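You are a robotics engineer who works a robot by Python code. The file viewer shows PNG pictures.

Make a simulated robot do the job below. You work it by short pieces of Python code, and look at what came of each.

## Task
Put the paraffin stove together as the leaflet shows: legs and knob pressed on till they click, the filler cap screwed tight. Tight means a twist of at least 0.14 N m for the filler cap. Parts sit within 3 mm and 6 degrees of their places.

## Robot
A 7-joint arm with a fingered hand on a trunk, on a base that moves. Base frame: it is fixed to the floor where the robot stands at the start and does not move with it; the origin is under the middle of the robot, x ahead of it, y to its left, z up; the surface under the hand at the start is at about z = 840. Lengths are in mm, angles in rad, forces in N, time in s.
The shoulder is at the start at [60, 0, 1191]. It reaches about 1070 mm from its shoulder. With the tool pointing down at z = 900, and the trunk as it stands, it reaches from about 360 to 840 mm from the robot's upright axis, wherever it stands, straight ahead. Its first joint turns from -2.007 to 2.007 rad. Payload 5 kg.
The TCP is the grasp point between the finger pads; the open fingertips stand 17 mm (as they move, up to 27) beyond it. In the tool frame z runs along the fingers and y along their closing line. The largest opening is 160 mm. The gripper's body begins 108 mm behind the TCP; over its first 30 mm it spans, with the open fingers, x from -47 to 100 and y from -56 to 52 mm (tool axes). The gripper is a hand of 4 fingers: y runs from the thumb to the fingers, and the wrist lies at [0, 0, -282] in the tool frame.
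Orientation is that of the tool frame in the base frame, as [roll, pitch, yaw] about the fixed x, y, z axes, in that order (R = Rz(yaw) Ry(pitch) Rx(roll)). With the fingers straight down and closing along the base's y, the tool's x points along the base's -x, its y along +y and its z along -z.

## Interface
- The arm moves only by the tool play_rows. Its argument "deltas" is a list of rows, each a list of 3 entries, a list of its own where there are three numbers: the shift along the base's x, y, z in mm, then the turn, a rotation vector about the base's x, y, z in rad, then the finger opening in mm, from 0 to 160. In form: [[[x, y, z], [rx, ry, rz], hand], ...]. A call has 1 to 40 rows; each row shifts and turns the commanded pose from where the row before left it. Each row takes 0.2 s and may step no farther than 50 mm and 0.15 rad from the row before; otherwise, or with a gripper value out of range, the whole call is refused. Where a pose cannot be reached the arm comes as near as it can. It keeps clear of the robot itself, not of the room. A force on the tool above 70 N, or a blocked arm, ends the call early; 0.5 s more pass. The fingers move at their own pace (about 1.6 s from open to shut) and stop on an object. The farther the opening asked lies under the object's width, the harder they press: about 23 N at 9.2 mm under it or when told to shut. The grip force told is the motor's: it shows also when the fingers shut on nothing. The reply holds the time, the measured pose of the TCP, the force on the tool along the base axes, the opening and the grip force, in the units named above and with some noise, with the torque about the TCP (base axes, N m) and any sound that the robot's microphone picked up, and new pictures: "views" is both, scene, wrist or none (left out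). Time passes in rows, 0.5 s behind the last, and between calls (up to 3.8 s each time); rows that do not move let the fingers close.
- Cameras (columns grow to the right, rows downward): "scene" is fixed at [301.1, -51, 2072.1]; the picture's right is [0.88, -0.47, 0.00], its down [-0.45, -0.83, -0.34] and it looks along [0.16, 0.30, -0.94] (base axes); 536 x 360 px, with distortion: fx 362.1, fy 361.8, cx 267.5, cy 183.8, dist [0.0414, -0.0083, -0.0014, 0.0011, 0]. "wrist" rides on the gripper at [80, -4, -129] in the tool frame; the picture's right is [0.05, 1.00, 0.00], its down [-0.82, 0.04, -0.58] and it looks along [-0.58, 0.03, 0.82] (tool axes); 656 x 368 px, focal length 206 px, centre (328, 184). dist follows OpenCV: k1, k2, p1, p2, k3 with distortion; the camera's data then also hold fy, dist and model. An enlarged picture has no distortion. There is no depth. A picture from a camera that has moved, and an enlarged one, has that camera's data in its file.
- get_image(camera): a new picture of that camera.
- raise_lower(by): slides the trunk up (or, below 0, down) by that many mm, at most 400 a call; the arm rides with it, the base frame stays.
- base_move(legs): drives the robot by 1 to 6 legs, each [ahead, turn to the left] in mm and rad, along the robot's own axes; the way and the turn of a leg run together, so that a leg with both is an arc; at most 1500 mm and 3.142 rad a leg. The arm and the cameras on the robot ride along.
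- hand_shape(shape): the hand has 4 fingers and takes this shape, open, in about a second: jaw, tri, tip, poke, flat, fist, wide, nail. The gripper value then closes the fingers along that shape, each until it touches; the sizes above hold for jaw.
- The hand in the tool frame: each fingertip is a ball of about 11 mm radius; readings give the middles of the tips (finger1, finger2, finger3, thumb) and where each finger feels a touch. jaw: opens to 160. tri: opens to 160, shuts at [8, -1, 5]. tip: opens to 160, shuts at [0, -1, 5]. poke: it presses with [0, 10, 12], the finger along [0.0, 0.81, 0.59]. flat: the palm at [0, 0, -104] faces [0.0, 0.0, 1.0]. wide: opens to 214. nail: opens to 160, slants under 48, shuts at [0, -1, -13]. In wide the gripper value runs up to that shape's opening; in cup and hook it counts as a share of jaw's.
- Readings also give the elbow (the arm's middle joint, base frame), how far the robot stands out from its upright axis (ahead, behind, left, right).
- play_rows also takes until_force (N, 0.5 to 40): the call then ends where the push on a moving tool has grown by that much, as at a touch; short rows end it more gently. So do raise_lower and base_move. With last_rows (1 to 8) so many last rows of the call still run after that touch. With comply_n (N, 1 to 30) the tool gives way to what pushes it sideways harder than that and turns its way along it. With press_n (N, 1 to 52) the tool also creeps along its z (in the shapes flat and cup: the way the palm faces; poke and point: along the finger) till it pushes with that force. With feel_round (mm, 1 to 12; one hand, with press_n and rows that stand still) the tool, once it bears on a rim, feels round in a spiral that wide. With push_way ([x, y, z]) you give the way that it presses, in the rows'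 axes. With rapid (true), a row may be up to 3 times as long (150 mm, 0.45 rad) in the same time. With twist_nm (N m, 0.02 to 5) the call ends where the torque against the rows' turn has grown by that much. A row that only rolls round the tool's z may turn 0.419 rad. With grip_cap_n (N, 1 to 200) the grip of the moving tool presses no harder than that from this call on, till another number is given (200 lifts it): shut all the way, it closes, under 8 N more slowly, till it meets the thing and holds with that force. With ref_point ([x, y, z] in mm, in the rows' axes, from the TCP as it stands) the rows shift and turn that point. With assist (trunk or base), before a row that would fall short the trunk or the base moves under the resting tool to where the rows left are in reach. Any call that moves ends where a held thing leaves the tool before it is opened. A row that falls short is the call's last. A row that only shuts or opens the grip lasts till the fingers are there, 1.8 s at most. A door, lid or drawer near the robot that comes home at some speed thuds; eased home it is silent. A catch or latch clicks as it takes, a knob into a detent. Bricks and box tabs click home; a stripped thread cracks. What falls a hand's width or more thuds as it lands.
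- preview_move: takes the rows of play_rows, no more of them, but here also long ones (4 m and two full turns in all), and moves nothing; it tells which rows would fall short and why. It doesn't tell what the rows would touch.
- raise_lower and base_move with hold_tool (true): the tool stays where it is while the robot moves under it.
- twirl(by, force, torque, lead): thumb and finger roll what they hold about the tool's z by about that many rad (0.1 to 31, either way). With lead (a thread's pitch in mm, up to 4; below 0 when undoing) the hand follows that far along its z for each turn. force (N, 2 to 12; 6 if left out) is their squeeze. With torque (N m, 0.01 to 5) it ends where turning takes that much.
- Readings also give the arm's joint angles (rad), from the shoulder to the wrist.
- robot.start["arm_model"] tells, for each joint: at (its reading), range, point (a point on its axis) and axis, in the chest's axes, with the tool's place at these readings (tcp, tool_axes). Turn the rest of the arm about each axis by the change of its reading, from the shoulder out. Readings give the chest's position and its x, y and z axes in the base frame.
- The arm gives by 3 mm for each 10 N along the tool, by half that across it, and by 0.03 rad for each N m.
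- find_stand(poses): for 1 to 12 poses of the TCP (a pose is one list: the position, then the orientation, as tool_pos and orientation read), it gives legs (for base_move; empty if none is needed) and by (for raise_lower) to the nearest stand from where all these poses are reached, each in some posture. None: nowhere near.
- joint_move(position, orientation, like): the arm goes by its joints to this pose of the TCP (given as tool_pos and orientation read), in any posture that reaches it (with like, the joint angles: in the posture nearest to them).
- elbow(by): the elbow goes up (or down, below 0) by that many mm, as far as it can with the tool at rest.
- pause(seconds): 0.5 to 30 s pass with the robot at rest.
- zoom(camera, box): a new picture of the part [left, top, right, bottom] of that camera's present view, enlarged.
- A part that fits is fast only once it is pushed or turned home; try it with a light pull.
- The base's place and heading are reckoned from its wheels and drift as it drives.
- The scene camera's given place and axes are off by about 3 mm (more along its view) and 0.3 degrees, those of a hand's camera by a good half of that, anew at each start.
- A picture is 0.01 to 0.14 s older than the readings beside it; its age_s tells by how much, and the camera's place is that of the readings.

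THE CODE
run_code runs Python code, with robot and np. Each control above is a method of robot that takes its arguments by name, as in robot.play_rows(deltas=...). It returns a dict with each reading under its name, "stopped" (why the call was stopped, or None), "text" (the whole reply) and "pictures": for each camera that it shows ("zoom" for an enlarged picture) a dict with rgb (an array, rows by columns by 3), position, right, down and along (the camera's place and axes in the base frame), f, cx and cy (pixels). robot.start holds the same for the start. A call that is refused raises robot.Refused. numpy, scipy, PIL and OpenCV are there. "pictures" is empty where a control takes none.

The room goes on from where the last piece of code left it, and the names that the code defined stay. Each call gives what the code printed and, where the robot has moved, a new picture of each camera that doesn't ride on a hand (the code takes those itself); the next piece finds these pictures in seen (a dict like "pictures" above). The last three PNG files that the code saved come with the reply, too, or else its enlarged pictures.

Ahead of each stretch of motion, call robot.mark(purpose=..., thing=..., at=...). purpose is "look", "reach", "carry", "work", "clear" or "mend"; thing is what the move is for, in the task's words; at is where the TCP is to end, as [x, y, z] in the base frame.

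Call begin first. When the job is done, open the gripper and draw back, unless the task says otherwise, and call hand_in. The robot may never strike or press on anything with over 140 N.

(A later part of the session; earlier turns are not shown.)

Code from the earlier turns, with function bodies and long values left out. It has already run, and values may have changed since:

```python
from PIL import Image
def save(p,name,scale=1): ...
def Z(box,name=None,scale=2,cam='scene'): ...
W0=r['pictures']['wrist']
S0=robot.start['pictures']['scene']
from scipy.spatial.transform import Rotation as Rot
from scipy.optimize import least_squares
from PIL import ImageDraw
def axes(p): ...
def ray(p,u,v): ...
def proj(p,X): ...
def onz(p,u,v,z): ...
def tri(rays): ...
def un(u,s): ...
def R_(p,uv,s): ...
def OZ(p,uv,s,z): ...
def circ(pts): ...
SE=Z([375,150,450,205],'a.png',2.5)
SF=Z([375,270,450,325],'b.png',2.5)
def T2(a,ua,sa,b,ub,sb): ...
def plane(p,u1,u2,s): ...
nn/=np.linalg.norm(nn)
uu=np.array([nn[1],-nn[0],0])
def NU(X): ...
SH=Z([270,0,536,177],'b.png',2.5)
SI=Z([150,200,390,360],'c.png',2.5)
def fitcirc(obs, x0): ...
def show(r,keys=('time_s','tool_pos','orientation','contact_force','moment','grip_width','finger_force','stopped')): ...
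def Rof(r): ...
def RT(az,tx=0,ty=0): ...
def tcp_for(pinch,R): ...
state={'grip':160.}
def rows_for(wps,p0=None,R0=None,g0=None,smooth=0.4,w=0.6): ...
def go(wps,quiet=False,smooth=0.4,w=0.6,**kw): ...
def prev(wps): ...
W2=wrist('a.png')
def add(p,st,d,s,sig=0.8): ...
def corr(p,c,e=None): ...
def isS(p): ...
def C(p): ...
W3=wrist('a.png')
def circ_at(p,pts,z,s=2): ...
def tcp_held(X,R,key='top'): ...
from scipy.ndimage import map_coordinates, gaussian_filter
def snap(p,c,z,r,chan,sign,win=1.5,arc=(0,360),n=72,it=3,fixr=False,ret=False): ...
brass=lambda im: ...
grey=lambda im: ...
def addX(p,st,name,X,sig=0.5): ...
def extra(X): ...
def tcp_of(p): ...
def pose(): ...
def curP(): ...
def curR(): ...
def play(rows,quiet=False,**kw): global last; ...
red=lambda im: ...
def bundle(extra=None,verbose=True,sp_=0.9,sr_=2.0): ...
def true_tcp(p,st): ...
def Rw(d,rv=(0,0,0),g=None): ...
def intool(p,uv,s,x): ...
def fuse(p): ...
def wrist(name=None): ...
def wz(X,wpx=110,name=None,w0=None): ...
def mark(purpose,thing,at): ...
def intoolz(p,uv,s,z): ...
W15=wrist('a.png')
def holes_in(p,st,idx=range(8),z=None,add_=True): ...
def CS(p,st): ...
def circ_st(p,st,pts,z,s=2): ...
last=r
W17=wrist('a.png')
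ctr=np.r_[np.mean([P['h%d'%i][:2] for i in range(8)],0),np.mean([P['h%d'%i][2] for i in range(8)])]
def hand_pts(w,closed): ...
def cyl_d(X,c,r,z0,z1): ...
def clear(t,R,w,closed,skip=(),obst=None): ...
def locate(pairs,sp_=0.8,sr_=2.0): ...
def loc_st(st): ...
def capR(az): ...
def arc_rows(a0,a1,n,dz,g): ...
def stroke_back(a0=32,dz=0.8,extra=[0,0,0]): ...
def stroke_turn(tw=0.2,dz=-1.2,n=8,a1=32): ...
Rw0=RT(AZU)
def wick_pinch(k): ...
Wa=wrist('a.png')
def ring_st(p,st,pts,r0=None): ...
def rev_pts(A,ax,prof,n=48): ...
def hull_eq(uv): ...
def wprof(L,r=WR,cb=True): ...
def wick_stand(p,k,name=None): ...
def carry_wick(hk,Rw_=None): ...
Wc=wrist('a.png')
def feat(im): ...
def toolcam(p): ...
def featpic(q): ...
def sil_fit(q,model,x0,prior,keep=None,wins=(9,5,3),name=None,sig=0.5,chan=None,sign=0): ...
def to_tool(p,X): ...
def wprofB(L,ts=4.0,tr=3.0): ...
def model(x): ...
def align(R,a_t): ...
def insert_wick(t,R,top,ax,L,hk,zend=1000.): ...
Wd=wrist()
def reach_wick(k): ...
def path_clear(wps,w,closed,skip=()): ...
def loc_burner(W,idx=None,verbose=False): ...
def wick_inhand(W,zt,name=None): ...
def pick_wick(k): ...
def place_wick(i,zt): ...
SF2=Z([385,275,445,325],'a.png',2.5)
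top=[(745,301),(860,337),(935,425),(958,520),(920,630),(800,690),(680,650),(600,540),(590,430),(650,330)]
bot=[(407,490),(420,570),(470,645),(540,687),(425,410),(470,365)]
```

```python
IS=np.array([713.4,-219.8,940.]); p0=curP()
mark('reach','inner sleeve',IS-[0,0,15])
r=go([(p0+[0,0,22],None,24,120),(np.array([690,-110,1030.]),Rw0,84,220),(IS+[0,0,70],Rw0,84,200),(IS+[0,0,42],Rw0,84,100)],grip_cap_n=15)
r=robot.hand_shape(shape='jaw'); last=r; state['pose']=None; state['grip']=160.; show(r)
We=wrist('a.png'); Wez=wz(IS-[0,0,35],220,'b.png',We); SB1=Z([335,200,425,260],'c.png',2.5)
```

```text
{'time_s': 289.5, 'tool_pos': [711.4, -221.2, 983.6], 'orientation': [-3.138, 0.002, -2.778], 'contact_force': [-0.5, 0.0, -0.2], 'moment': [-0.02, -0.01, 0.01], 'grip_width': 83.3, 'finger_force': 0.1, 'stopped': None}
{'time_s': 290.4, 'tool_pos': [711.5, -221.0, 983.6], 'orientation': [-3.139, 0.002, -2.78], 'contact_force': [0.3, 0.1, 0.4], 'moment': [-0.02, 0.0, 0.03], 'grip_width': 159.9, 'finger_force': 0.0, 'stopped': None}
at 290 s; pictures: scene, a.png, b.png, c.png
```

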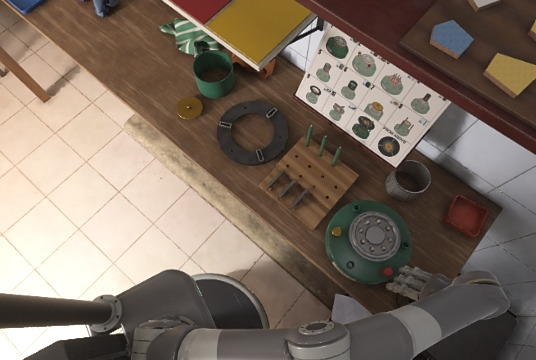

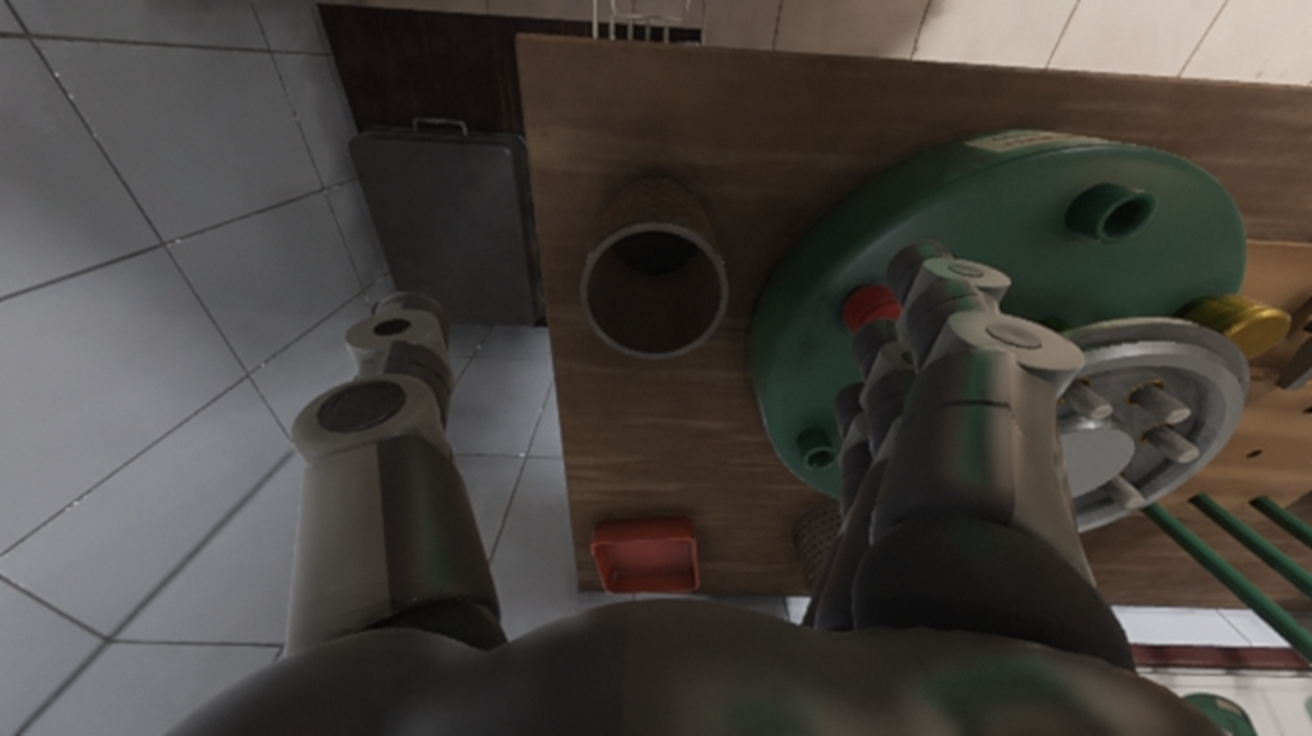

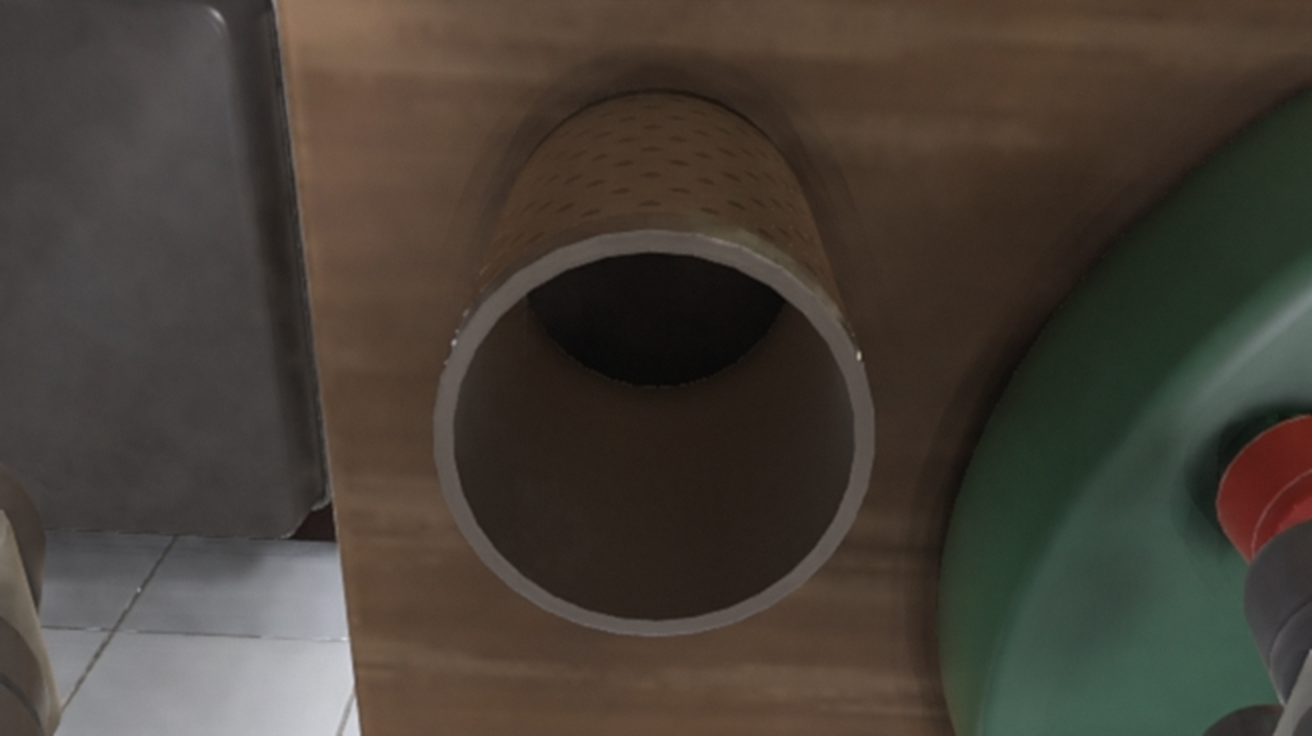

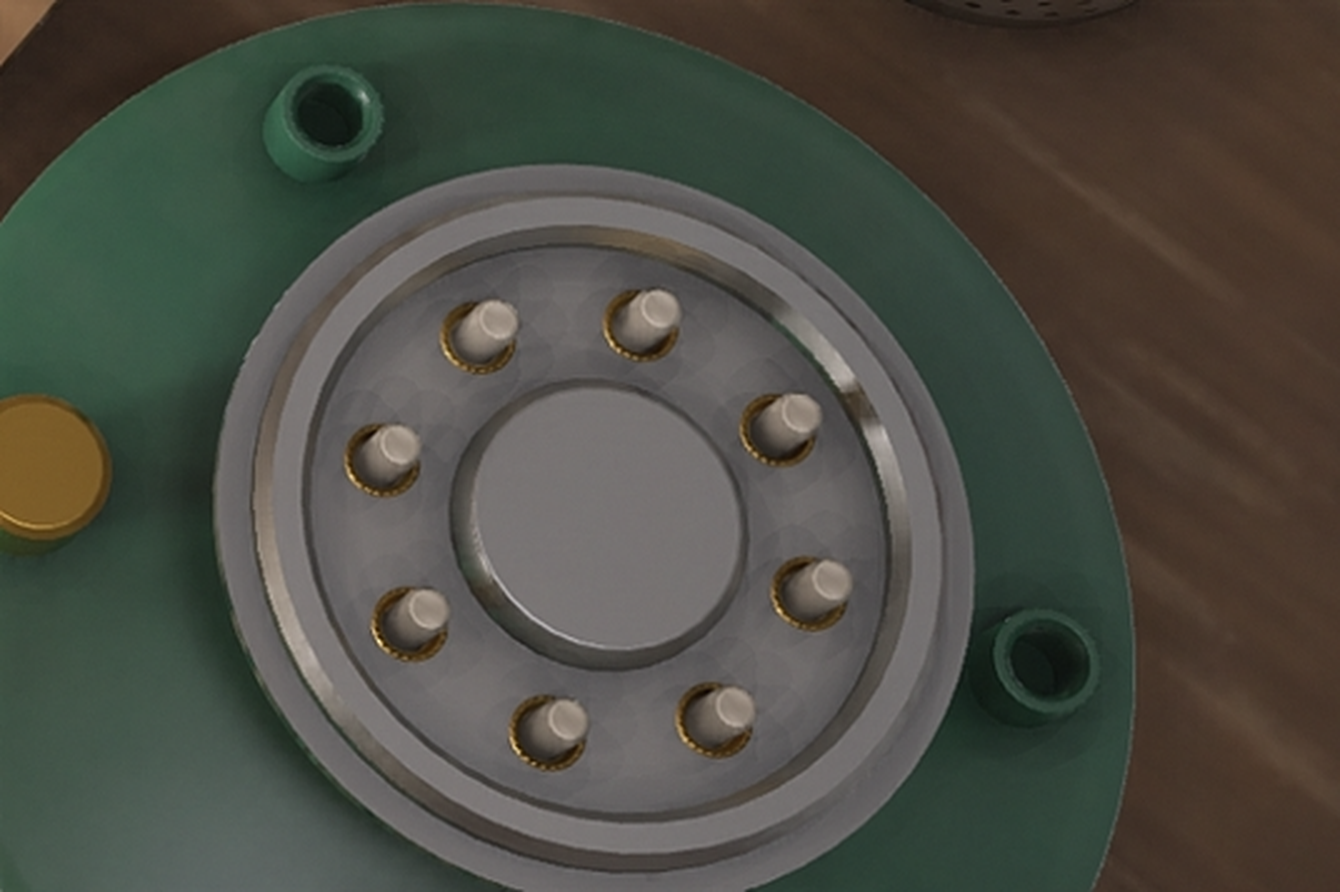

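```python
def curves_fit(q,model,x0,prior,wins=(8,4,2.5),name=None,keep=None,sig=0.5,chan=None):
    """model(x)-> list of (N,3) polylines; edges are sought along their normals"""
    im=q['rgb'].astype(float); im=feat(im) if chan is None else chan(im)[...,None]; im=gaussian_filter(im,(0.7,0.7,0)); Hh,Ww=im.shape[:2]; x=np.array(x0,float)
    for win in wins:
        cs=model(x); I=[];E=[];N=[];Wt=[];off=0; s=np.arange(-win,win+.01,0.25)
        for c in cs:
            uv=proj(q,c); T=np.gradient(uv,axis=0); T/=np.linalg.norm(T,axis=1)[:,None]+1e-9
            for i in range(len(c)):
                n_=np.array([T[i,1],-T[i,0]]); pts=uv[i]+np.outer(s,n_)
                if pts.min()<1 or pts[:,0].max()>Ww-2 or pts[:,1].max()>Hh-2: continue
                if keep is not None and not keep(uv[i],c[i]): continue
                pr=np.array([map_coordinates(im[...,k],[pts[:,1],pts[:,0]],order=1) for k in range(im.shape[2])])
                g=np.convolve(np.linalg.norm(np.gradient(pr,axis=1),axis=0),np.ones(5)/5,'same')*np.exp(-0.5*(s/win)**2); j=np.argmax(g)
                if 2<j<len(s)-3: I.append(off+i);E.append(pts[j]);N.append(n_);Wt.append(g[j])
            off+=len(c)
        I,E,N,Wt=map(np.array,(I,E,N,Wt)); m=Wt>0.15*np.median(Wt); I,E,N=I[m],E[m],N[m]
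        def res(y): return np.r_[((proj(q,np.concatenate(model(y))[I])-E)*N).sum(1)/sig*0.35,prior(y)]
        def loss(z):
            n=len(E); f=(0.25*win)**2*0.5; t=1+z[:n]/f
            return np.array([np.r_[f*np.log(t),z[n:]],np.r_[1/t,np.ones(len(z)-n)],np.r_[-1/(f*t*t),np.zeros(len(z)-n)]])
        so=least_squares(res,x,loss=loss); x=so.x
    med=float(np.median(abs(so.fun[:len(E)]))*sig/0.35)
    if name:
        Im=Image.fromarray(q['rgb']).resize((Ww*2,Hh*2),Image.LANCZOS); D=ImageDraw.Draw(Im)
        for c in model(x): D.line([tuple(v*2+.5) for v in proj(q,c)],fill=(255,0,0))
        for e in E: D.ellipse([e[0]*2-.5,e[1]*2-.5,e[0]*2+1.5,e[1]*2+1.5],fill=(0,255,255))
        Im.save(name)
    return x,round(med,2),len(E)
def arc3(c,ax,e1,r,a0,a1,n=None):
    e1=e1-ax*(e1@ax); e1/=np.linalg.norm(e1); e2=np.cross(ax,e1); a=np.radians(np.linspace(a0,a1,n or max(8,int(abs(a1-a0)/3))))
    return c+r*(np.outer(np.cos(a),e1)+np.outer(np.sin(a),e2))
dn_=np.array([0,0,-1.])
def m_is(x):
    c=np.array([x[0],x[1],940.]); b=c+dn_*x[4]; e=We['R'][:,0]
    return [arc3(c,dn_,e,x[2],0,360),arc3(c,dn_,e,x[3],0,360),arc3(b,dn_,e,x[2],-50,50),arc3(b,dn_,e,x[3],130,230)]
c0=circ_at(Wez,[(433,440),(470,305),(560,245),(650,230),(780,265),(858,350),(875,440),(830,555),(740,620),(650,636),(540,607),(465,535)],940); print(c0)
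x,med,n=curves_fit(C(Wez),m_is,[*c0[0],33.8,31,99],lambda x:np.zeros(1),name='a.png',wins=(4,3,2)); print(x,med,n,curP())
```

```text
(array([ 713.09, -220.32]), np.float64(34.05472121120948), np.float64(0.31054457100356175))
[ 713.23 -220.18   33.95   30.69  100.78] 0.24 304 [ 711.77 -221.53  983.42]
at 290 s; pictures: a.png
```

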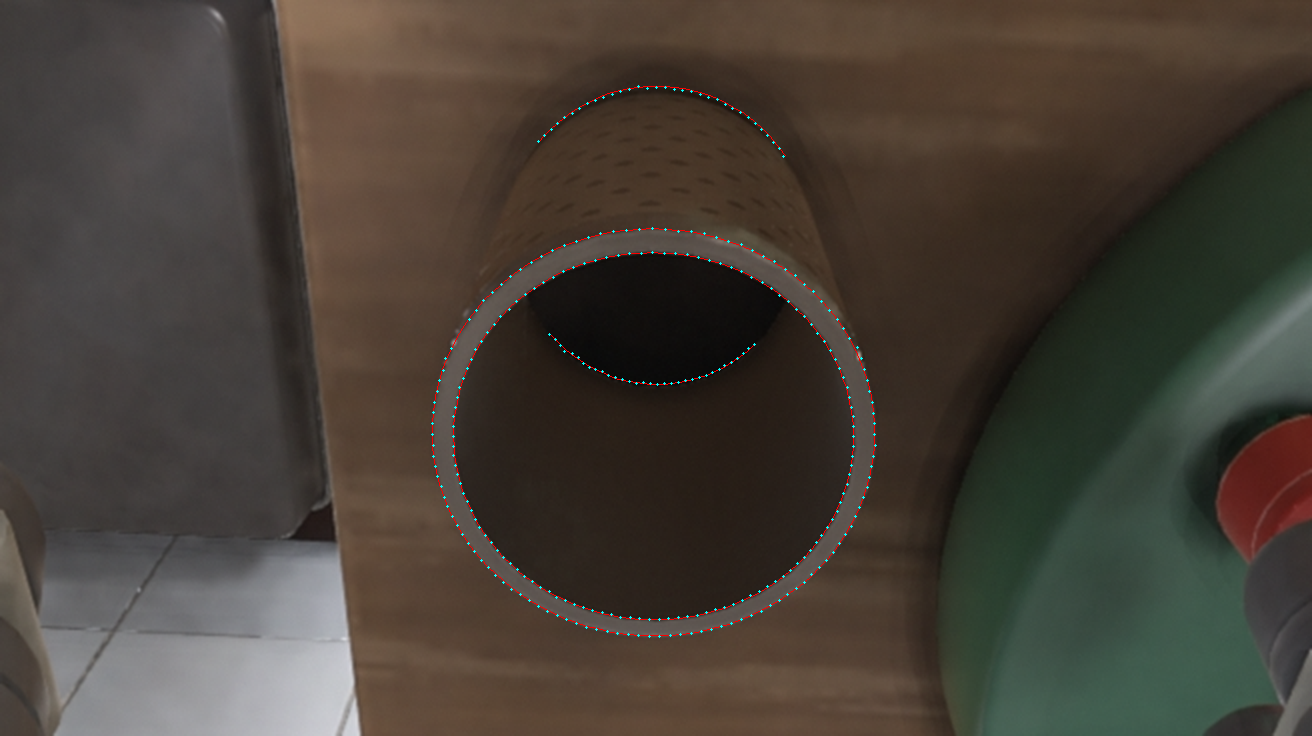

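```python
IS=np.array([713.25,-220.15,940.]); ISd=(33.95,30.7,99.5)
r=go([(tcp_for(IS+[0,0,22],Rw0),Rw0,86,20),(tcp_for(IS-[0,0,20],Rw0),Rw0,86,60)],until_force=3)
assert not r['stopped']
Wf=wrist(); Wfz=wz(IS-[0,0,30],240,'a.png',Wf)
def sleeve_inhand(p,dims,x0,name=None,wins=(8,4,2.5),arcs=None,prior=None):
    ro,ri,Hh=dims; e=np.array([1.,0,0]); arcs=arcs or [(0,0,-50,50),(0,0,130,230),(0,1,0,360),(1,0,-50,50),(1,1,140,220)]
    def m(x):
        ax=Rot.from_rotvec([-x[4]/100,x[3]/100,0]).as_matrix()@ax0; c=x[:3]
        return [arc3(c+ax*Hh*b,ax,e,ri if i else ro,a0,a1) for b,i,a0,a1 in arcs]
    ax0=p['R'].T@dn_
    x,med,n=curves_fit(toolcam(p),m,x0,prior or (lambda x:np.zeros(1)),name=name,wins=wins)
    return x[:3],Rot.from_rotvec([-x[4]/100,x[3]/100,0]).as_matrix()@ax0,x,med,n
print(to_tool(Wfz,IS),sleeve_inhand(Wfz,ISd,[*to_tool(Wfz,IS),0,0],'a.png'))
```

```text
{'time_s': 293.6, 'tool_pos': [712.3, -220.2, 924.4], 'orientation': [-3.139, 0.002, -2.78], 'contact_force': [-0.5, 0.3, 0.7], 'moment': [-0.01, 0.0, 0.05], 'grip_width': 85.8, 'finger_force': 0.1, 'stopped': None}
[ -0.22  -0.67 -15.91] (array([  0.35,  -0.03, -16.33]), array([0., 0., 1.]), array([  0.35,  -0.03, -16.33,   0.18,  -0.  ]), 0.25, 234)
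at 294 s; pictures: scene, a.png
```

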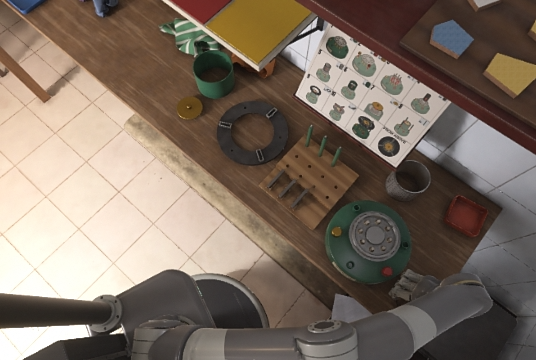

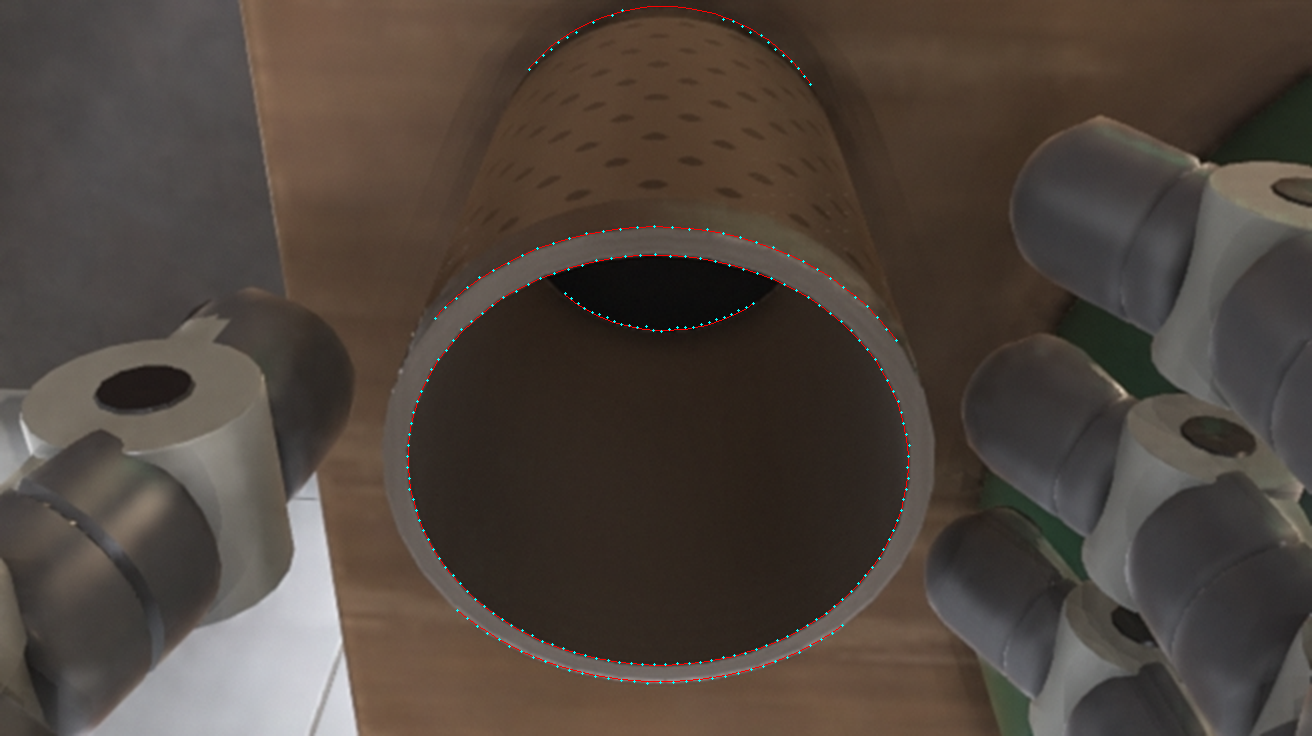

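```python
r=play([Rw([0,0,0],g=30),Rw([0,0,0],g=30)]); print(r['fingertips'])
assert 60<r['grip_width']<72 or r['finger_force']>8
p0=curP(); tgt=np.r_[ctr[:2],1076.]
mark('carry','inner sleeve',np.r_[ctr[:2],1048])
r=go([(p0+[0,0,20],None,None,70),(p0+[0,0,135],None,None,190),(np.array([708,-150,1092.]),Rw0,None,190),(tgt+[0,-25,14],Rw0,None,190),(tgt,Rw0,None,70)])
Wg=wrist('a.png'); Wgz=wz(curP()+[0,0,-30],280,None,Wg)
top,ax,x,med,n=sleeve_inhand(Wgz,ISd,[0.3,0,-16.3,0,0],'b.png'); print(top,ax,x,med,n)
```

```text
{'time_s': 294.9, 'tool_pos': [712.6, -219.7, 923.8], 'orientation': [-3.139, 0.004, -2.78], 'contact_force': [0.8, -0.9, 0.5], 'moment': [0.03, 0.02, 0.0], 'grip_width': 54.5, 'finger_force': 15.1, 'stopped': None}
   mean force: [0.02, -0.27, 0.19] | touch: [[25.5, 25.7, 5.8], [1.0, 35.2, 5.9], [-22.8, 26.6, 5.7], [-1.4, -31.4, 4.2]]
[[29.3, 32.9, 5.4], [-0.2, 44.1, 6.9], [-29.5, 32.4, 6.7], [0.4, -41.5, 4.1]]
{'time_s': 298.4, 'tool_pos': [701.1, 1.0, 1075.9], 'orientation': [3.136, -0.003, -2.79], 'contact_force': [0.8, 0.3, -1.2], 'moment': [0.0, 0.01, 0.0], 'grip_width': 53.8, 'finger_force': 15.0, 'stopped': None}
   touch: [[25.5, 24.7, 5.8], [1.0, 36.0, 7.4], [-22.8, 26.0, 6.0], [-1.5, -31.2, 4.1]]
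[  1.88   0.13 -18.61] [0. 0. 1.] [  1.88   0.13 -18.61   0.37   0.69] 0.61 188
at 298 s; pictures: scene, a.png, b.png
```

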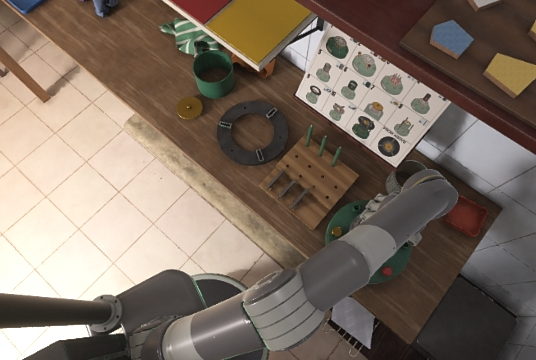

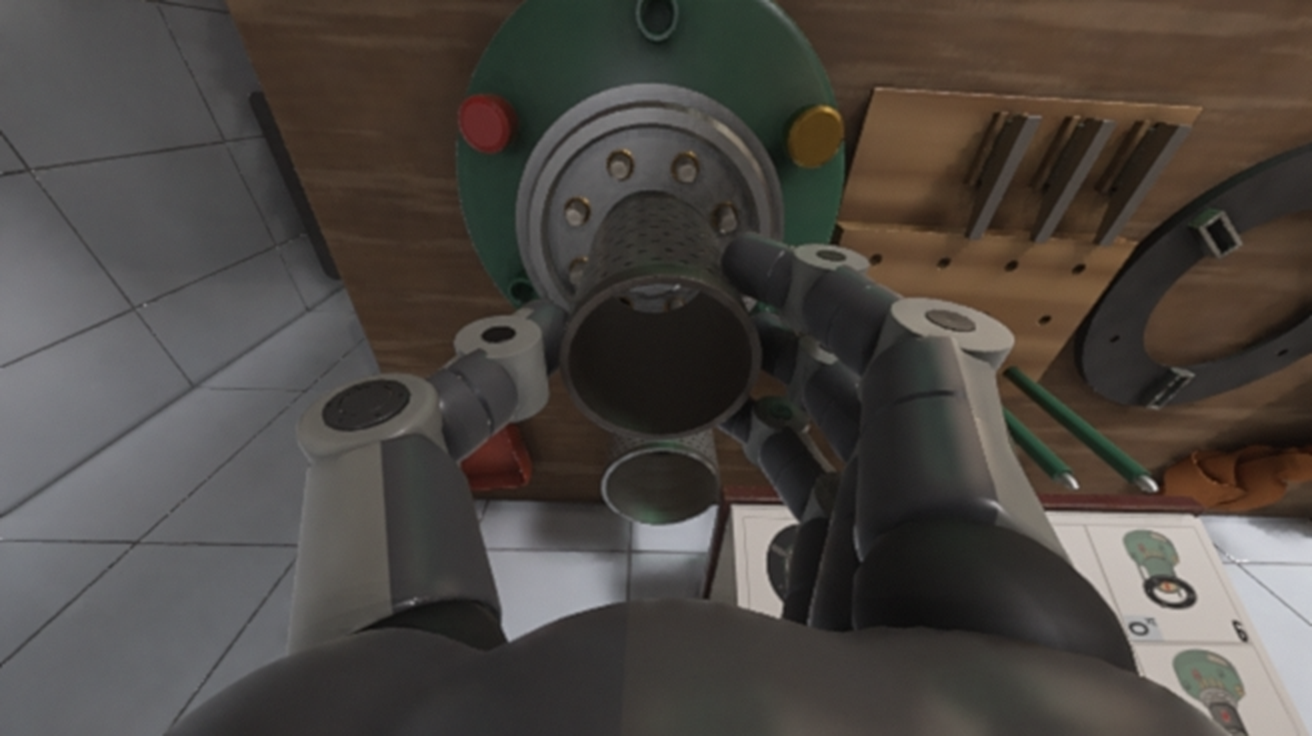

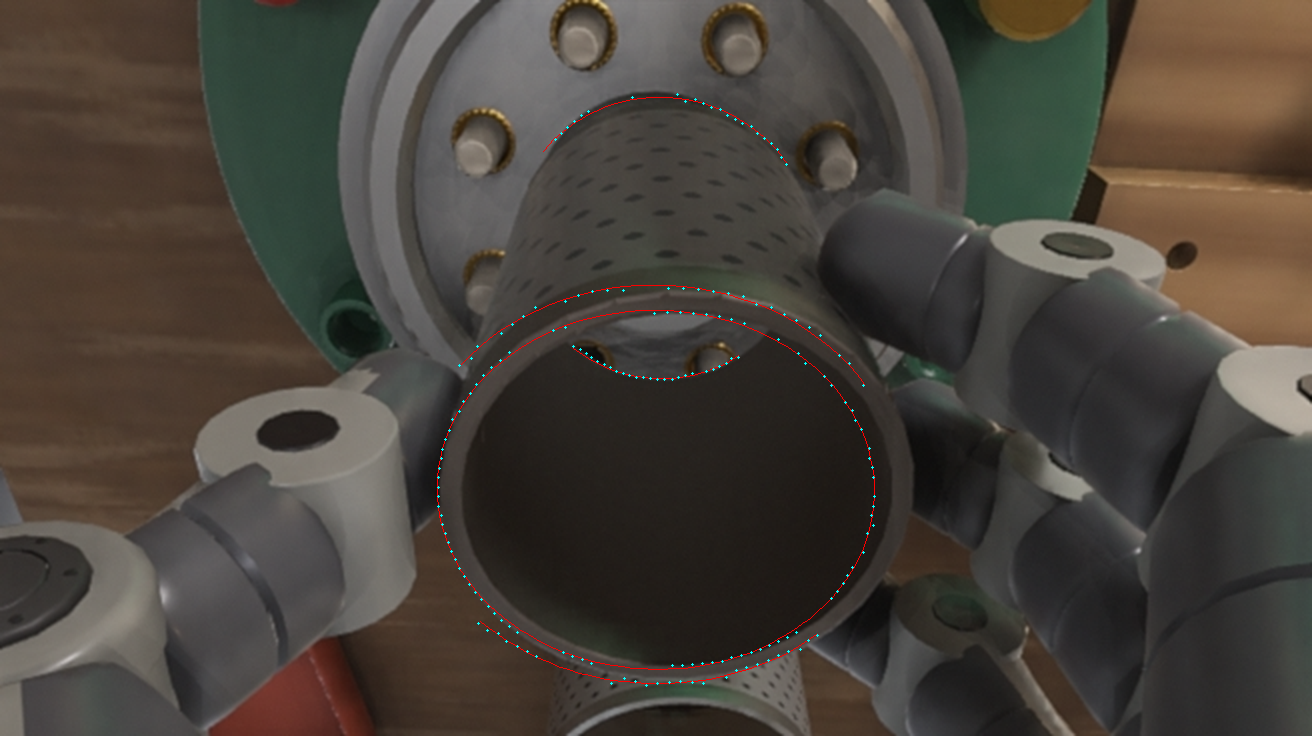

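```python
def best_fit(p,dims,starts,name,**kw):
    res=[(sleeve_inhand(p,dims,s,None,**kw),s) for s in starts]; res.sort(key=lambda a:a[0][3]/a[0][4])
    return sleeve_inhand(p,dims,res[0][0][2],name,**{**kw,'wins':(2.5,2)})
top,ax,x,med,n=best_fit(Wgz,ISd,[[0.3,y,-16.3,0,t] for y in (1.5,2.6,3.5) for t in (0,-2)],'b.png',wins=(4,3,2)); print(top,ax,x,med,n)
st,nh,rs=loc_burner(Wg,idx=[4,5,6,7],verbose=True); t,R=true_tcp(Wg,st); bot=top+ax*ISd[2]; print('bottom',t+R@bot-ctr,'axis',R@ax)
```

```text
[  0.65   3.2  -16.39] [ 0.   -0.02  1.  ] [  0.65   3.2  -16.39   0.44  -1.72] 0.25 238
4 [-0.29 -0.52] 0.0899370425743804 55
5 [-0.37 -0.43] 0.1019048826627964 63
6 [-0.29 -0.37] 0.11557090785995339 59
7 [-0.31 -0.43] 0.08746038236740983 55
 located by 4 holes [ 0.24  0.31 -0.06] max res px 0.25
bottom [-1.11  2.14 28.15] axis [ 0.   -0.02 -1.  ]
at 298 s; pictures: b.png
```

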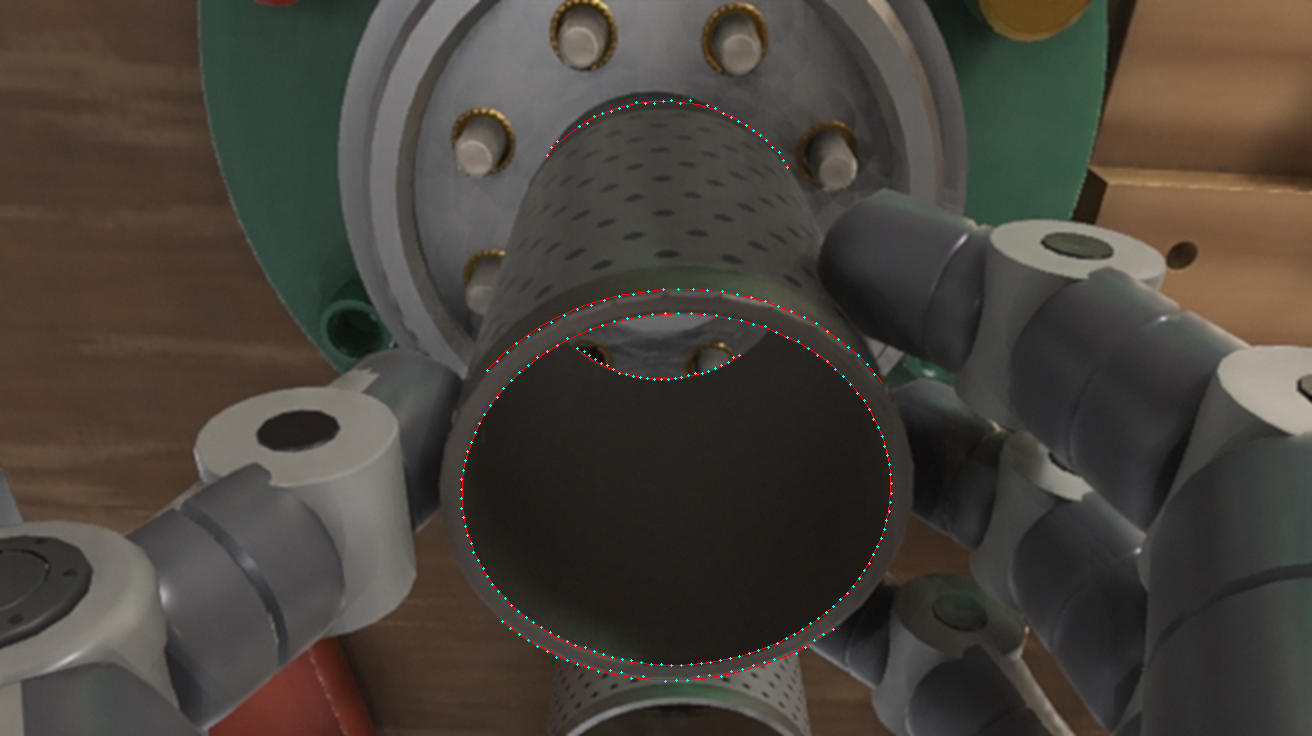

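```python
def set_down(t,R,bot,ax,target,pre,over=3,uf=4,v=35):
    R2=align(R,ax); t1=target+[0,0,pre]-R2@bot; state['pose']=(t,R); print('expect tcp z',t1[2]-pre)
    return go([(t1,R2,None,v),(t1-[0,0,pre+over],R2,None,v)],smooth=0.2,until_force=uf)
r=set_down(t,R,bot,ax,ctr,19)
Wh=wrist(); Whz=wz(curP()+[0,0,-30],280,None,Wh); print(curP())
top2,ax2,x2,med,n=sleeve_inhand(Whz,ISd,x,'b.png',wins=(4,3,2)); print(x2,med,n)
st,nh,rs=loc_burner(Wh,idx=[4,5,6,7]); t,R=true_tcp(Wh,st); print('bottom',t+R@(top2+ax2*ISd[2])-ctr,'axis',R@ax2)
```

```text
expect tcp z 1047.7914996799914
{'time_s': 300.4, 'tool_pos': [701.8, -1.9, 1048.4], 'orientation': [3.118, 0.002, -2.788], 'contact_force': [-0.8, 0.1, -0.7], 'moment': [0.02, -0.01, 0.02], 'grip_width': 53.8, 'finger_force': 14.9, 'stopped': "stopped in row 6: the force on the tool changed by as much as was asked; the commanded pose now lies on the row's line, as far along as the tool got"}
   touch: [[25.2, 25.1, 6.3], [0.4, 36.6, 6.2], [-23.7, 26.0, 5.3], [-0.6, -31.4, 3.7]] | stopped in row 6: the force on the tool changed by as much as was asked; the commanded pose now lies on the row's line, as far along as the tool got
[ 702.74   -1.99 1048.34]
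[  0.64   3.23 -16.4   -0.31  -0.02] 0.21 236
 located by 4 holes [0.38 0.21 0.1 ] max res px 0.19
bottom [0.72 0.09 0.71] axis [ 0.  0. -1.]
at 300 s; pictures: scene, b.png
```

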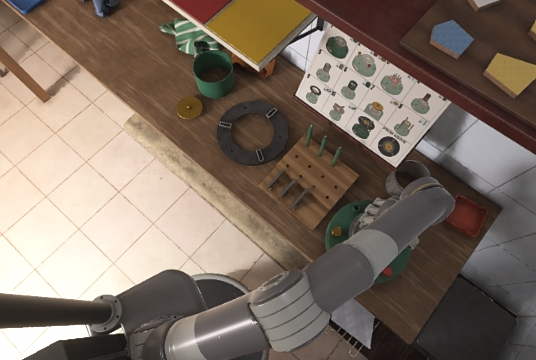

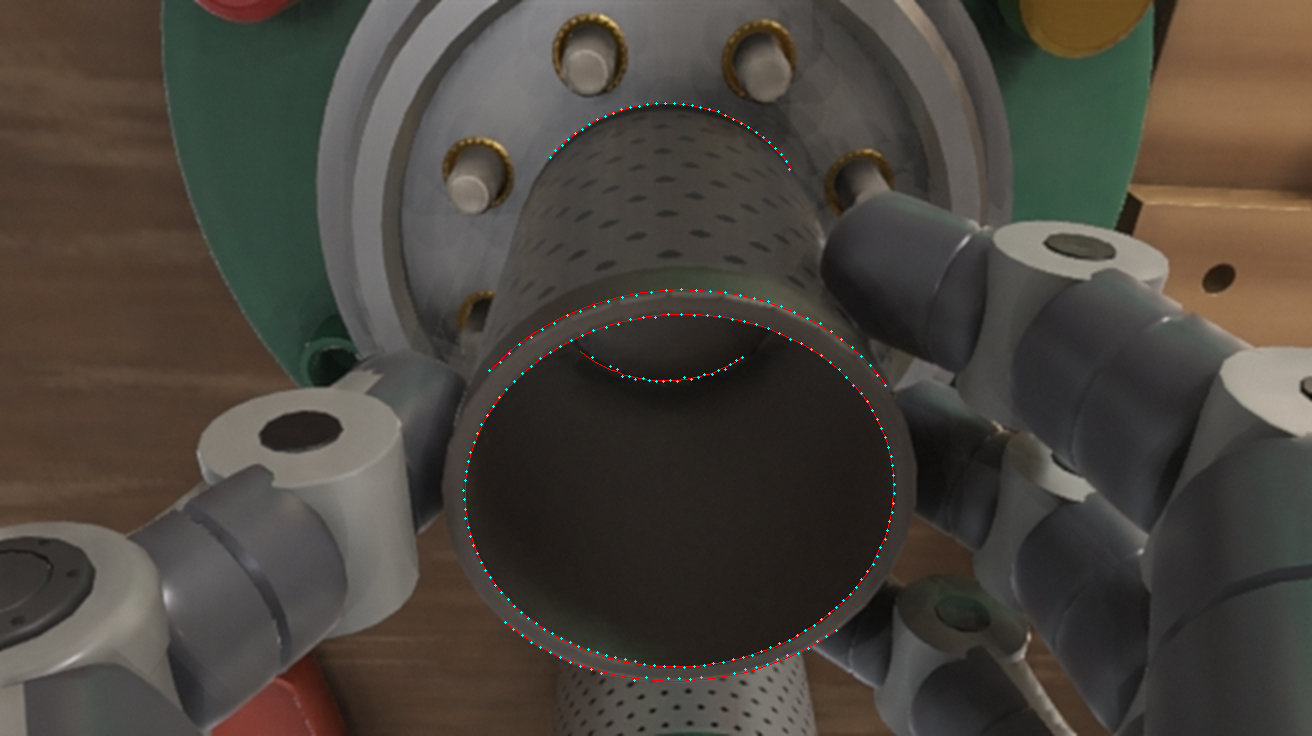

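```python
X,e=tri([R_(C(Wa),(108,603),2),R_(C(W2),(143,477),2),R_(C(W3),(20,618),2),R_(C(Wd),(768,530),2),R_(C(Wc),(757,477),2)]); print('bottom corner',NU(X),e)
X,e=tri([R_(C(Wa),(82,628),2),R_(C(W2),(127,497),2),R_(C(SE),(397,357),2.5)]); print('front corner',NU(X),e)
X,e=tri([R_(C(W2),(133,515),2),R_(C(Wa),(88,645),2),R_(C(SE),(408,287),2.5),R_(C(Wc),(767,496),2)]); print('paper corner',NU(X),e); up=NU(X)[1]
def onu(p,uv,s,u):
    o,d=R_(C(p),uv,s); return NU(o+d*(u-o@uu)/(d@uu))
print('paper edge',onu(SH,(780,680),2.5,up),onu(SH,(915,515),2.5,up))
top=[(640,162),(800,205),(910,310),(960,470),(925,590),(830,670),(720,697),(580,672),(450,570),(385,430)]
bot=[(237,540),(255,650),(330,757),(430,820),(540,840)]
print(circ_at(SE,bot,841,2.5),[circ_at(SE,top,z,2.5) for z in (938,941)])
q,e=fitcirc([(C(SE),top,2.5),(C(Wc),[(617,475),(640,440),(690,432),(735,450),(747,480),(720,510),(680,518),(635,503)],2),(C(Wa),[(0,547),(60,535),(150,550),(225,590)],2)],[933,110,940,59]); print(q,e,NU(q[:3]))
SG=Z([170,35,260,115],'a.png',2.5); Sg2=Z([150,70,290,170],'b.png',2.5)
```

```text
bottom corner [872.74 171.78 965.39] [0.43, 1.79, 1.2, 0.92, 0.29]
front corner [869.56 170.23 978.34] [1.56, 2.24, 3.66]
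paper corner [876.34 165.55 984.27] [1.82, 1.05, 0.56, 3.1]
paper edge [1060.88  165.55  944.89] [1228.34  165.55  952.42]
(array([932.93, 109.83]), np.float64(59.065804726292875), np.float64(0.07441627838820856)) [(array([933.58, 109.84]), np.float64(59.1772058776457), np.float64(0.2956303806945073)), (array([931.9 , 109.41]), np.float64(59.02037210056218), np.float64(0.2948468893393422))]
[936.89 110.04 933.13  59.67] 1.8243074247717321 [916.16 224.75 933.13]
at 300 s; pictures: a.png, b.png
```

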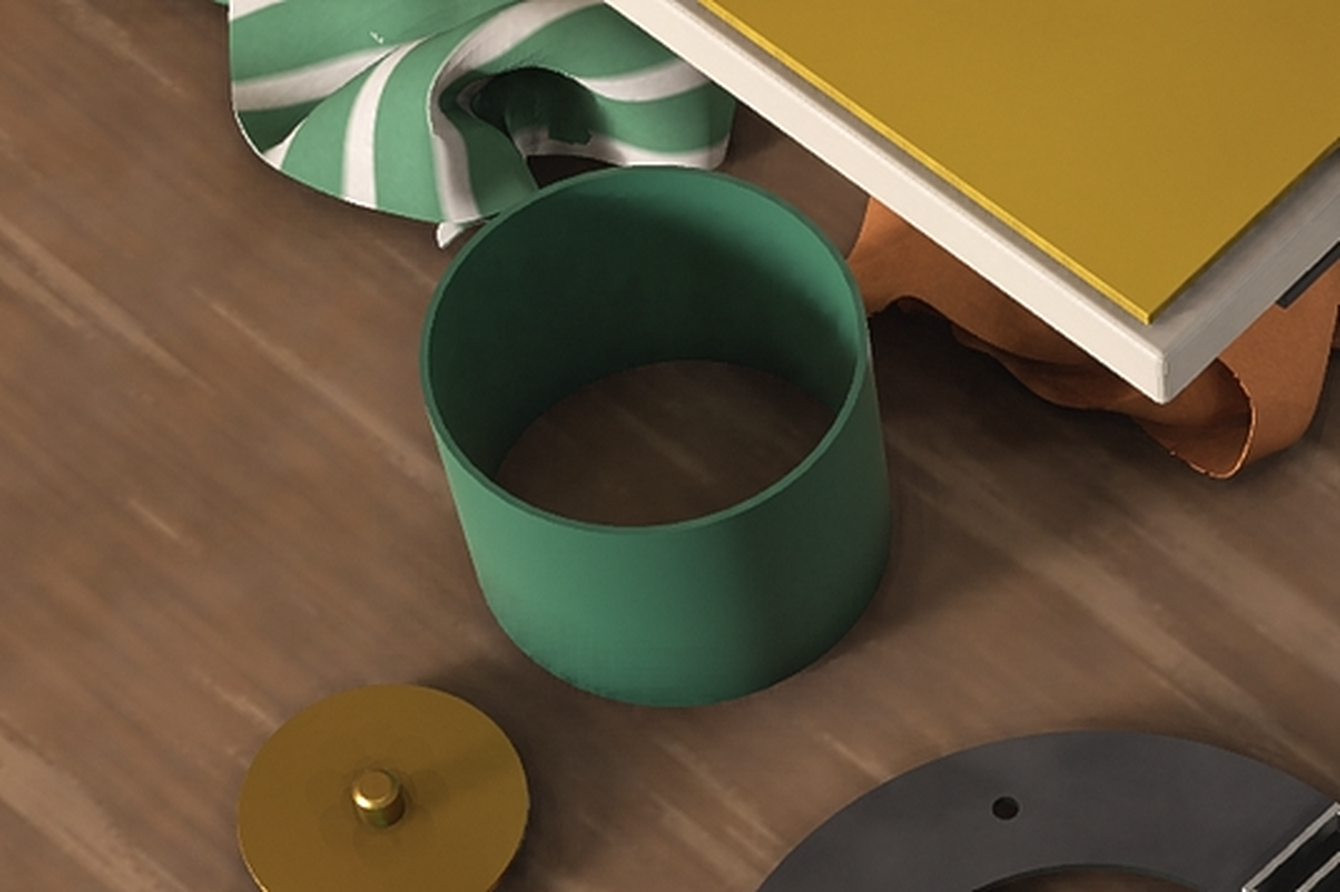

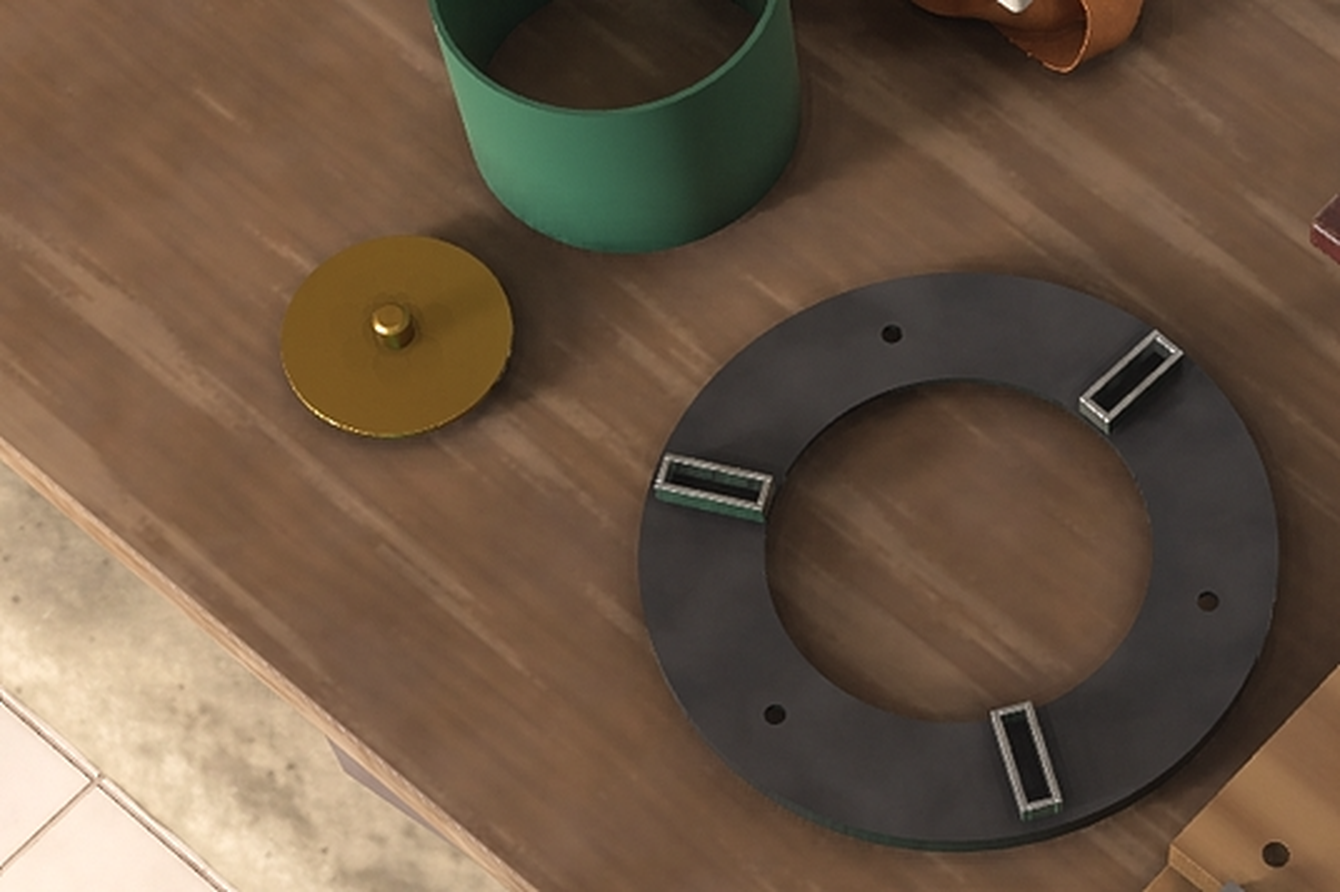

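```python
print('left edge',onu(S0,(737,236),2.5,-260),onu(S0,(782,150),2.5,-260),onu(S0,(826,66),2.5,-260))
def jaw_pts(w,sp=None):
    f=(w-40)/120.; h=w/2; caps=[]
    th=[(0,-(h+13),4),(0,-(h+13)-10+20*f,-19),(0,-62-8*f,-56-2*f),(0,-42,-105)]
    chs=[(th,(14,15,17,17))]
    for x in (30,0,-30): chs.append(([(x,h+11,6),(x,h+11+16-22*f,-16-8*f),(x,57+11*f,-55-8*f),(x,38,-105)],(12,13,14,14)))
    for ch,rs in chs:
        for i in range(3):
            for s in np.linspace(0,1,6): caps.append(list(np.array(ch[i])*(1-s)+np.array(ch[i+1])*s)+[rs[i]*(1-s)+rs[i+1]*s])
    for x in (-38,0,40,88):
        for y in (-45,0,42):
            for z in (-118,-150): caps.append([x,y if x<50 else y*0.4,z,12])
    caps+=[[0,0,-190,50],[0,0,-235,55],[0,0,-282,75]]
    return np.array(caps)
def box_d(N,lo,hi):
    d=np.maximum(np.array(lo)-N,N-np.array(hi)); return np.where((d>0).any(1),np.linalg.norm(np.maximum(d,0),axis=1),d.max(1))
def room_d(X):
    N=np.c_[X@nn,X@uu,X[:,2]]; a=np.radians(SL); dn,dz=N[:,0]-873,N[:,2]-965
    B=np.c_[dn*np.cos(a)+dz*np.sin(a),N[:,1],-dn*np.sin(a)+dz*np.cos(a)]
    return {'board':box_d(B,[0,-270,0],[320,174,22]),'white':box_d(N,[753,-1300,1180],[1072,-308,1212]),'red':(1016.5-0.862*(N[:,2]-1200)-N[:,0])/1.32+np.where(N[:,2]<1150,200,0),'wall':1072-N[:,0],'table':N[:,2]-841}
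def clear2(t,R,Hh,obst={}):
    X=t+Hh[:,:3]@R.T; D={k:(v-Hh[:,3]).min() for k,v in room_d(X).items()}
    for k,(c,r,z0,z1) in obst.items(): D[k]=(cyl_d(X,c,r,z0,z1)-Hh[:,3]).min()
    k=min(D,key=D.get); return round(float(D[k]),1),k
a,b=onu(S0,(737,236),2.5,-260),onu(S0,(826,66),2.5,-260); SL=np.degrees(np.arctan2(b[2]-a[2],b[0]-a[0])); print('slope',SL)
OS=np.array([932.8,109.7,940.]); SH_=np.array([64,1,1191.]); out=[]
for az in range(130,185,5):
  for tx in range(0,45,5):
    for ty in range(0,25,4):
        R=RT(az,tx,ty); up=max((R@np.array([x,y,0]))[2] for x,y in ((0,-72),(30,63),(-30,63)))
        t=tcp_for(OS-[0,0,10+up],R); wr=t-282*R[:,2]; d=np.linalg.norm(wr-SH_)
        if d<772: out.append((clear2(t,R,jaw_pts(134),{'in':(ctr,34,960,1065)}),az,tx,ty,round(d)))
out.sort(key=lambda a:(a[3],-a[0][0]))
for ty in range(0,25,4): print([o for o in out if o[3]==ty][:4])
```

```text
left edge [ 876.46 -260.    982.5 ] [ 956.66 -260.   1087.53] [1025.64 -260.   1177.45]
slope 52.57467236638054
[((-11.8, 'board'), 145, 40, 0, 767), ((-16.0, 'board'), 140, 40, 0, 753), ((-18.8, 'board'), 140, 35, 0, 764), ((-19.2, 'board'), 130, 30, 0, 760)]
[((-11.4, 'board'), 150, 40, 4, 763), ((-14.7, 'board'), 145, 40, 4, 750), ((-15.6, 'board'), 150, 35, 4, 771), ((-17.6, 'board'), 140, 40, 4, 738)]
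[((-8.7, 'board'), 155, 40, 8, 759), ((-12.1, 'board'), 150, 40, 8, 746), ((-13.6, 'board'), 155, 35, 8, 765), ((-15.9, 'board'), 145, 40, 8, 734)]
[((1.0, 'board'), 165, 40, 12, 768), ((-2.1, 'board'), 165, 35, 12, 771), ((-3.8, 'board'), 160, 40, 12, 754), ((-7.5, 'board'), 160, 35, 12, 759)]
[((9.1, 'board'), 170, 40, 16, 765), ((6.0, 'board'), 170, 35, 16, 766), ((3.9, 'board'), 165, 40, 16, 750), ((2.6, 'board'), 170, 30, 16, 768)]
[((17.2, 'board'), 175, 40, 20, 761), ((14.3, 'board'), 175, 35, 20, 761), ((12.8, 'board'), 180, 25, 20, 772), ((12.2, 'board'), 170, 40, 20, 747)]
[((10.3, 'table'), 175, 40, 24, 744), ((10.3, 'table'), 180, 40, 24, 759), ((9.1, 'table'), 175, 35, 24, 743), ((9.1, 'table'), 180, 35, 24, 756)]
at 300 s; pictures: none, as the robot has not moved
```

```python
for z in (0,200,400,600): X=OZ(C(SI),(968,717),2.5,z); print('rack',z,X,np.hypot(X[0]-154,X[1]))
print('rack tri',tri([R_(C(SI),(968,717),2.5),R_(C(W0),(438,155),2)]), tri([R_(C(SI),(1035,523),2.5),R_(C(W0),(472,208),2)]))
SH_=np.array([214,1,1191.]); out=[]
for az in list(range(-20,50,10))+list(range(150,195,5)):
  for tx in range(-30,35,5):
    for ty in range(-12,13,4):
        R=RT(az,tx,ty); up=max((R@np.array([x,y,0]))[2] for x,y in ((0,-72),(30,63),(-30,63)))
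        t=tcp_for(OS-[0,0,12+up],R); wr=t-282*R[:,2]; d=np.linalg.norm(wr-SH_)
        if d<765: out.append((clear2(t,R,jaw_pts(134),{'in':(ctr,34,960,1065)}),az,tx,ty,round(d)))
out.sort(key=lambda a:-a[0][0])
for ty in (-8,-4,0,4,8): 
    print(ty,[o for o in out if o[3]==ty and o[1]<100][:3]); print('  ',[o for o in out if o[3]==ty and 100<o[1]<=175][:4])
```

```text
rack 0 [ 532.76 -239.38    0.  ] 448.0645100487592
rack 200 [ 510.1  -221.12  200.  ] 419.17160956770084
rack 400 [ 487.45 -202.86  400.  ] 390.30911636945166
rack 600 [ 464.8 -184.6  600. ] 361.4843140798918
rack tri (array([ 530.14, -231.86,   74.56]), [5.84, 5.84]) (array([ 640.88, -113.6 ,  202.4 ]), [3.85, 3.85])
-8 [((24.1, 'board'), 30, -30, -8, 757), ((23.6, 'board'), 20, -30, -8, 732), ((21.9, 'board'), 10, -30, -8, 706)]
   [((11.1, 'board'), 175, 30, -8, 748), ((5.9, 'board'), 170, 30, -8, 736), ((5.6, 'board'), 175, 25, -8, 749), ((0.9, 'board'), 165, 30, -8, 723)]
-4 [((23.4, 'board'), 20, -30, -4, 750), ((22.6, 'board'), 10, -30, -4, 726), ((20.1, 'board'), 0, -30, -4, 700)]
   [((8.9, 'board'), 175, 30, -4, 728), ((3.7, 'board'), 175, 25, -4, 729), ((3.6, 'board'), 170, 30, -4, 715), ((-1.2, 'board'), 175, 20, -4, 730)]
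0 [((23.5, 'board'), 10, -30, 0, 745), ((21.6, 'board'), 0, -30, 0, 720), ((18.8, 'board'), -10, -30, 0, 695)]
   [((7.1, 'board'), 175, 30, 0, 708), ((1.9, 'board'), 175, 25, 0, 709), ((1.7, 'board'), 170, 30, 0, 695), ((-3.4, 'board'), 175, 20, 0, 710)]
4 [((24.6, 'board'), 10, -30, 4, 764), ((23.3, 'board'), 0, -30, 4, 740), ((22.2, 'board'), -10, -30, 4, 715)]
   [((5.1, 'board'), 175, 30, 4, 688), ((-0.1, 'board'), 175, 25, 4, 688), ((-0.6, 'board'), 170, 30, 4, 675), ((-5.0, 'board'), 175, 20, 4, 690)]
8 [((25.7, 'board'), -10, -30, 8, 735), ((25.1, 'board'), 0, -30, 8, 760), ((16.0, 'board'), -20, -30, 8, 709)]
   [((4.1, 'board'), 175, 30, 8, 668), ((0.5, 'board'), 175, 25, 8, 669), ((-1.3, 'board'), 170, 30, 8, 656), ((-3.7, 'board'), 175, 20, 8, 671)]
at 300 s; pictures: none, as the robot has not moved
```

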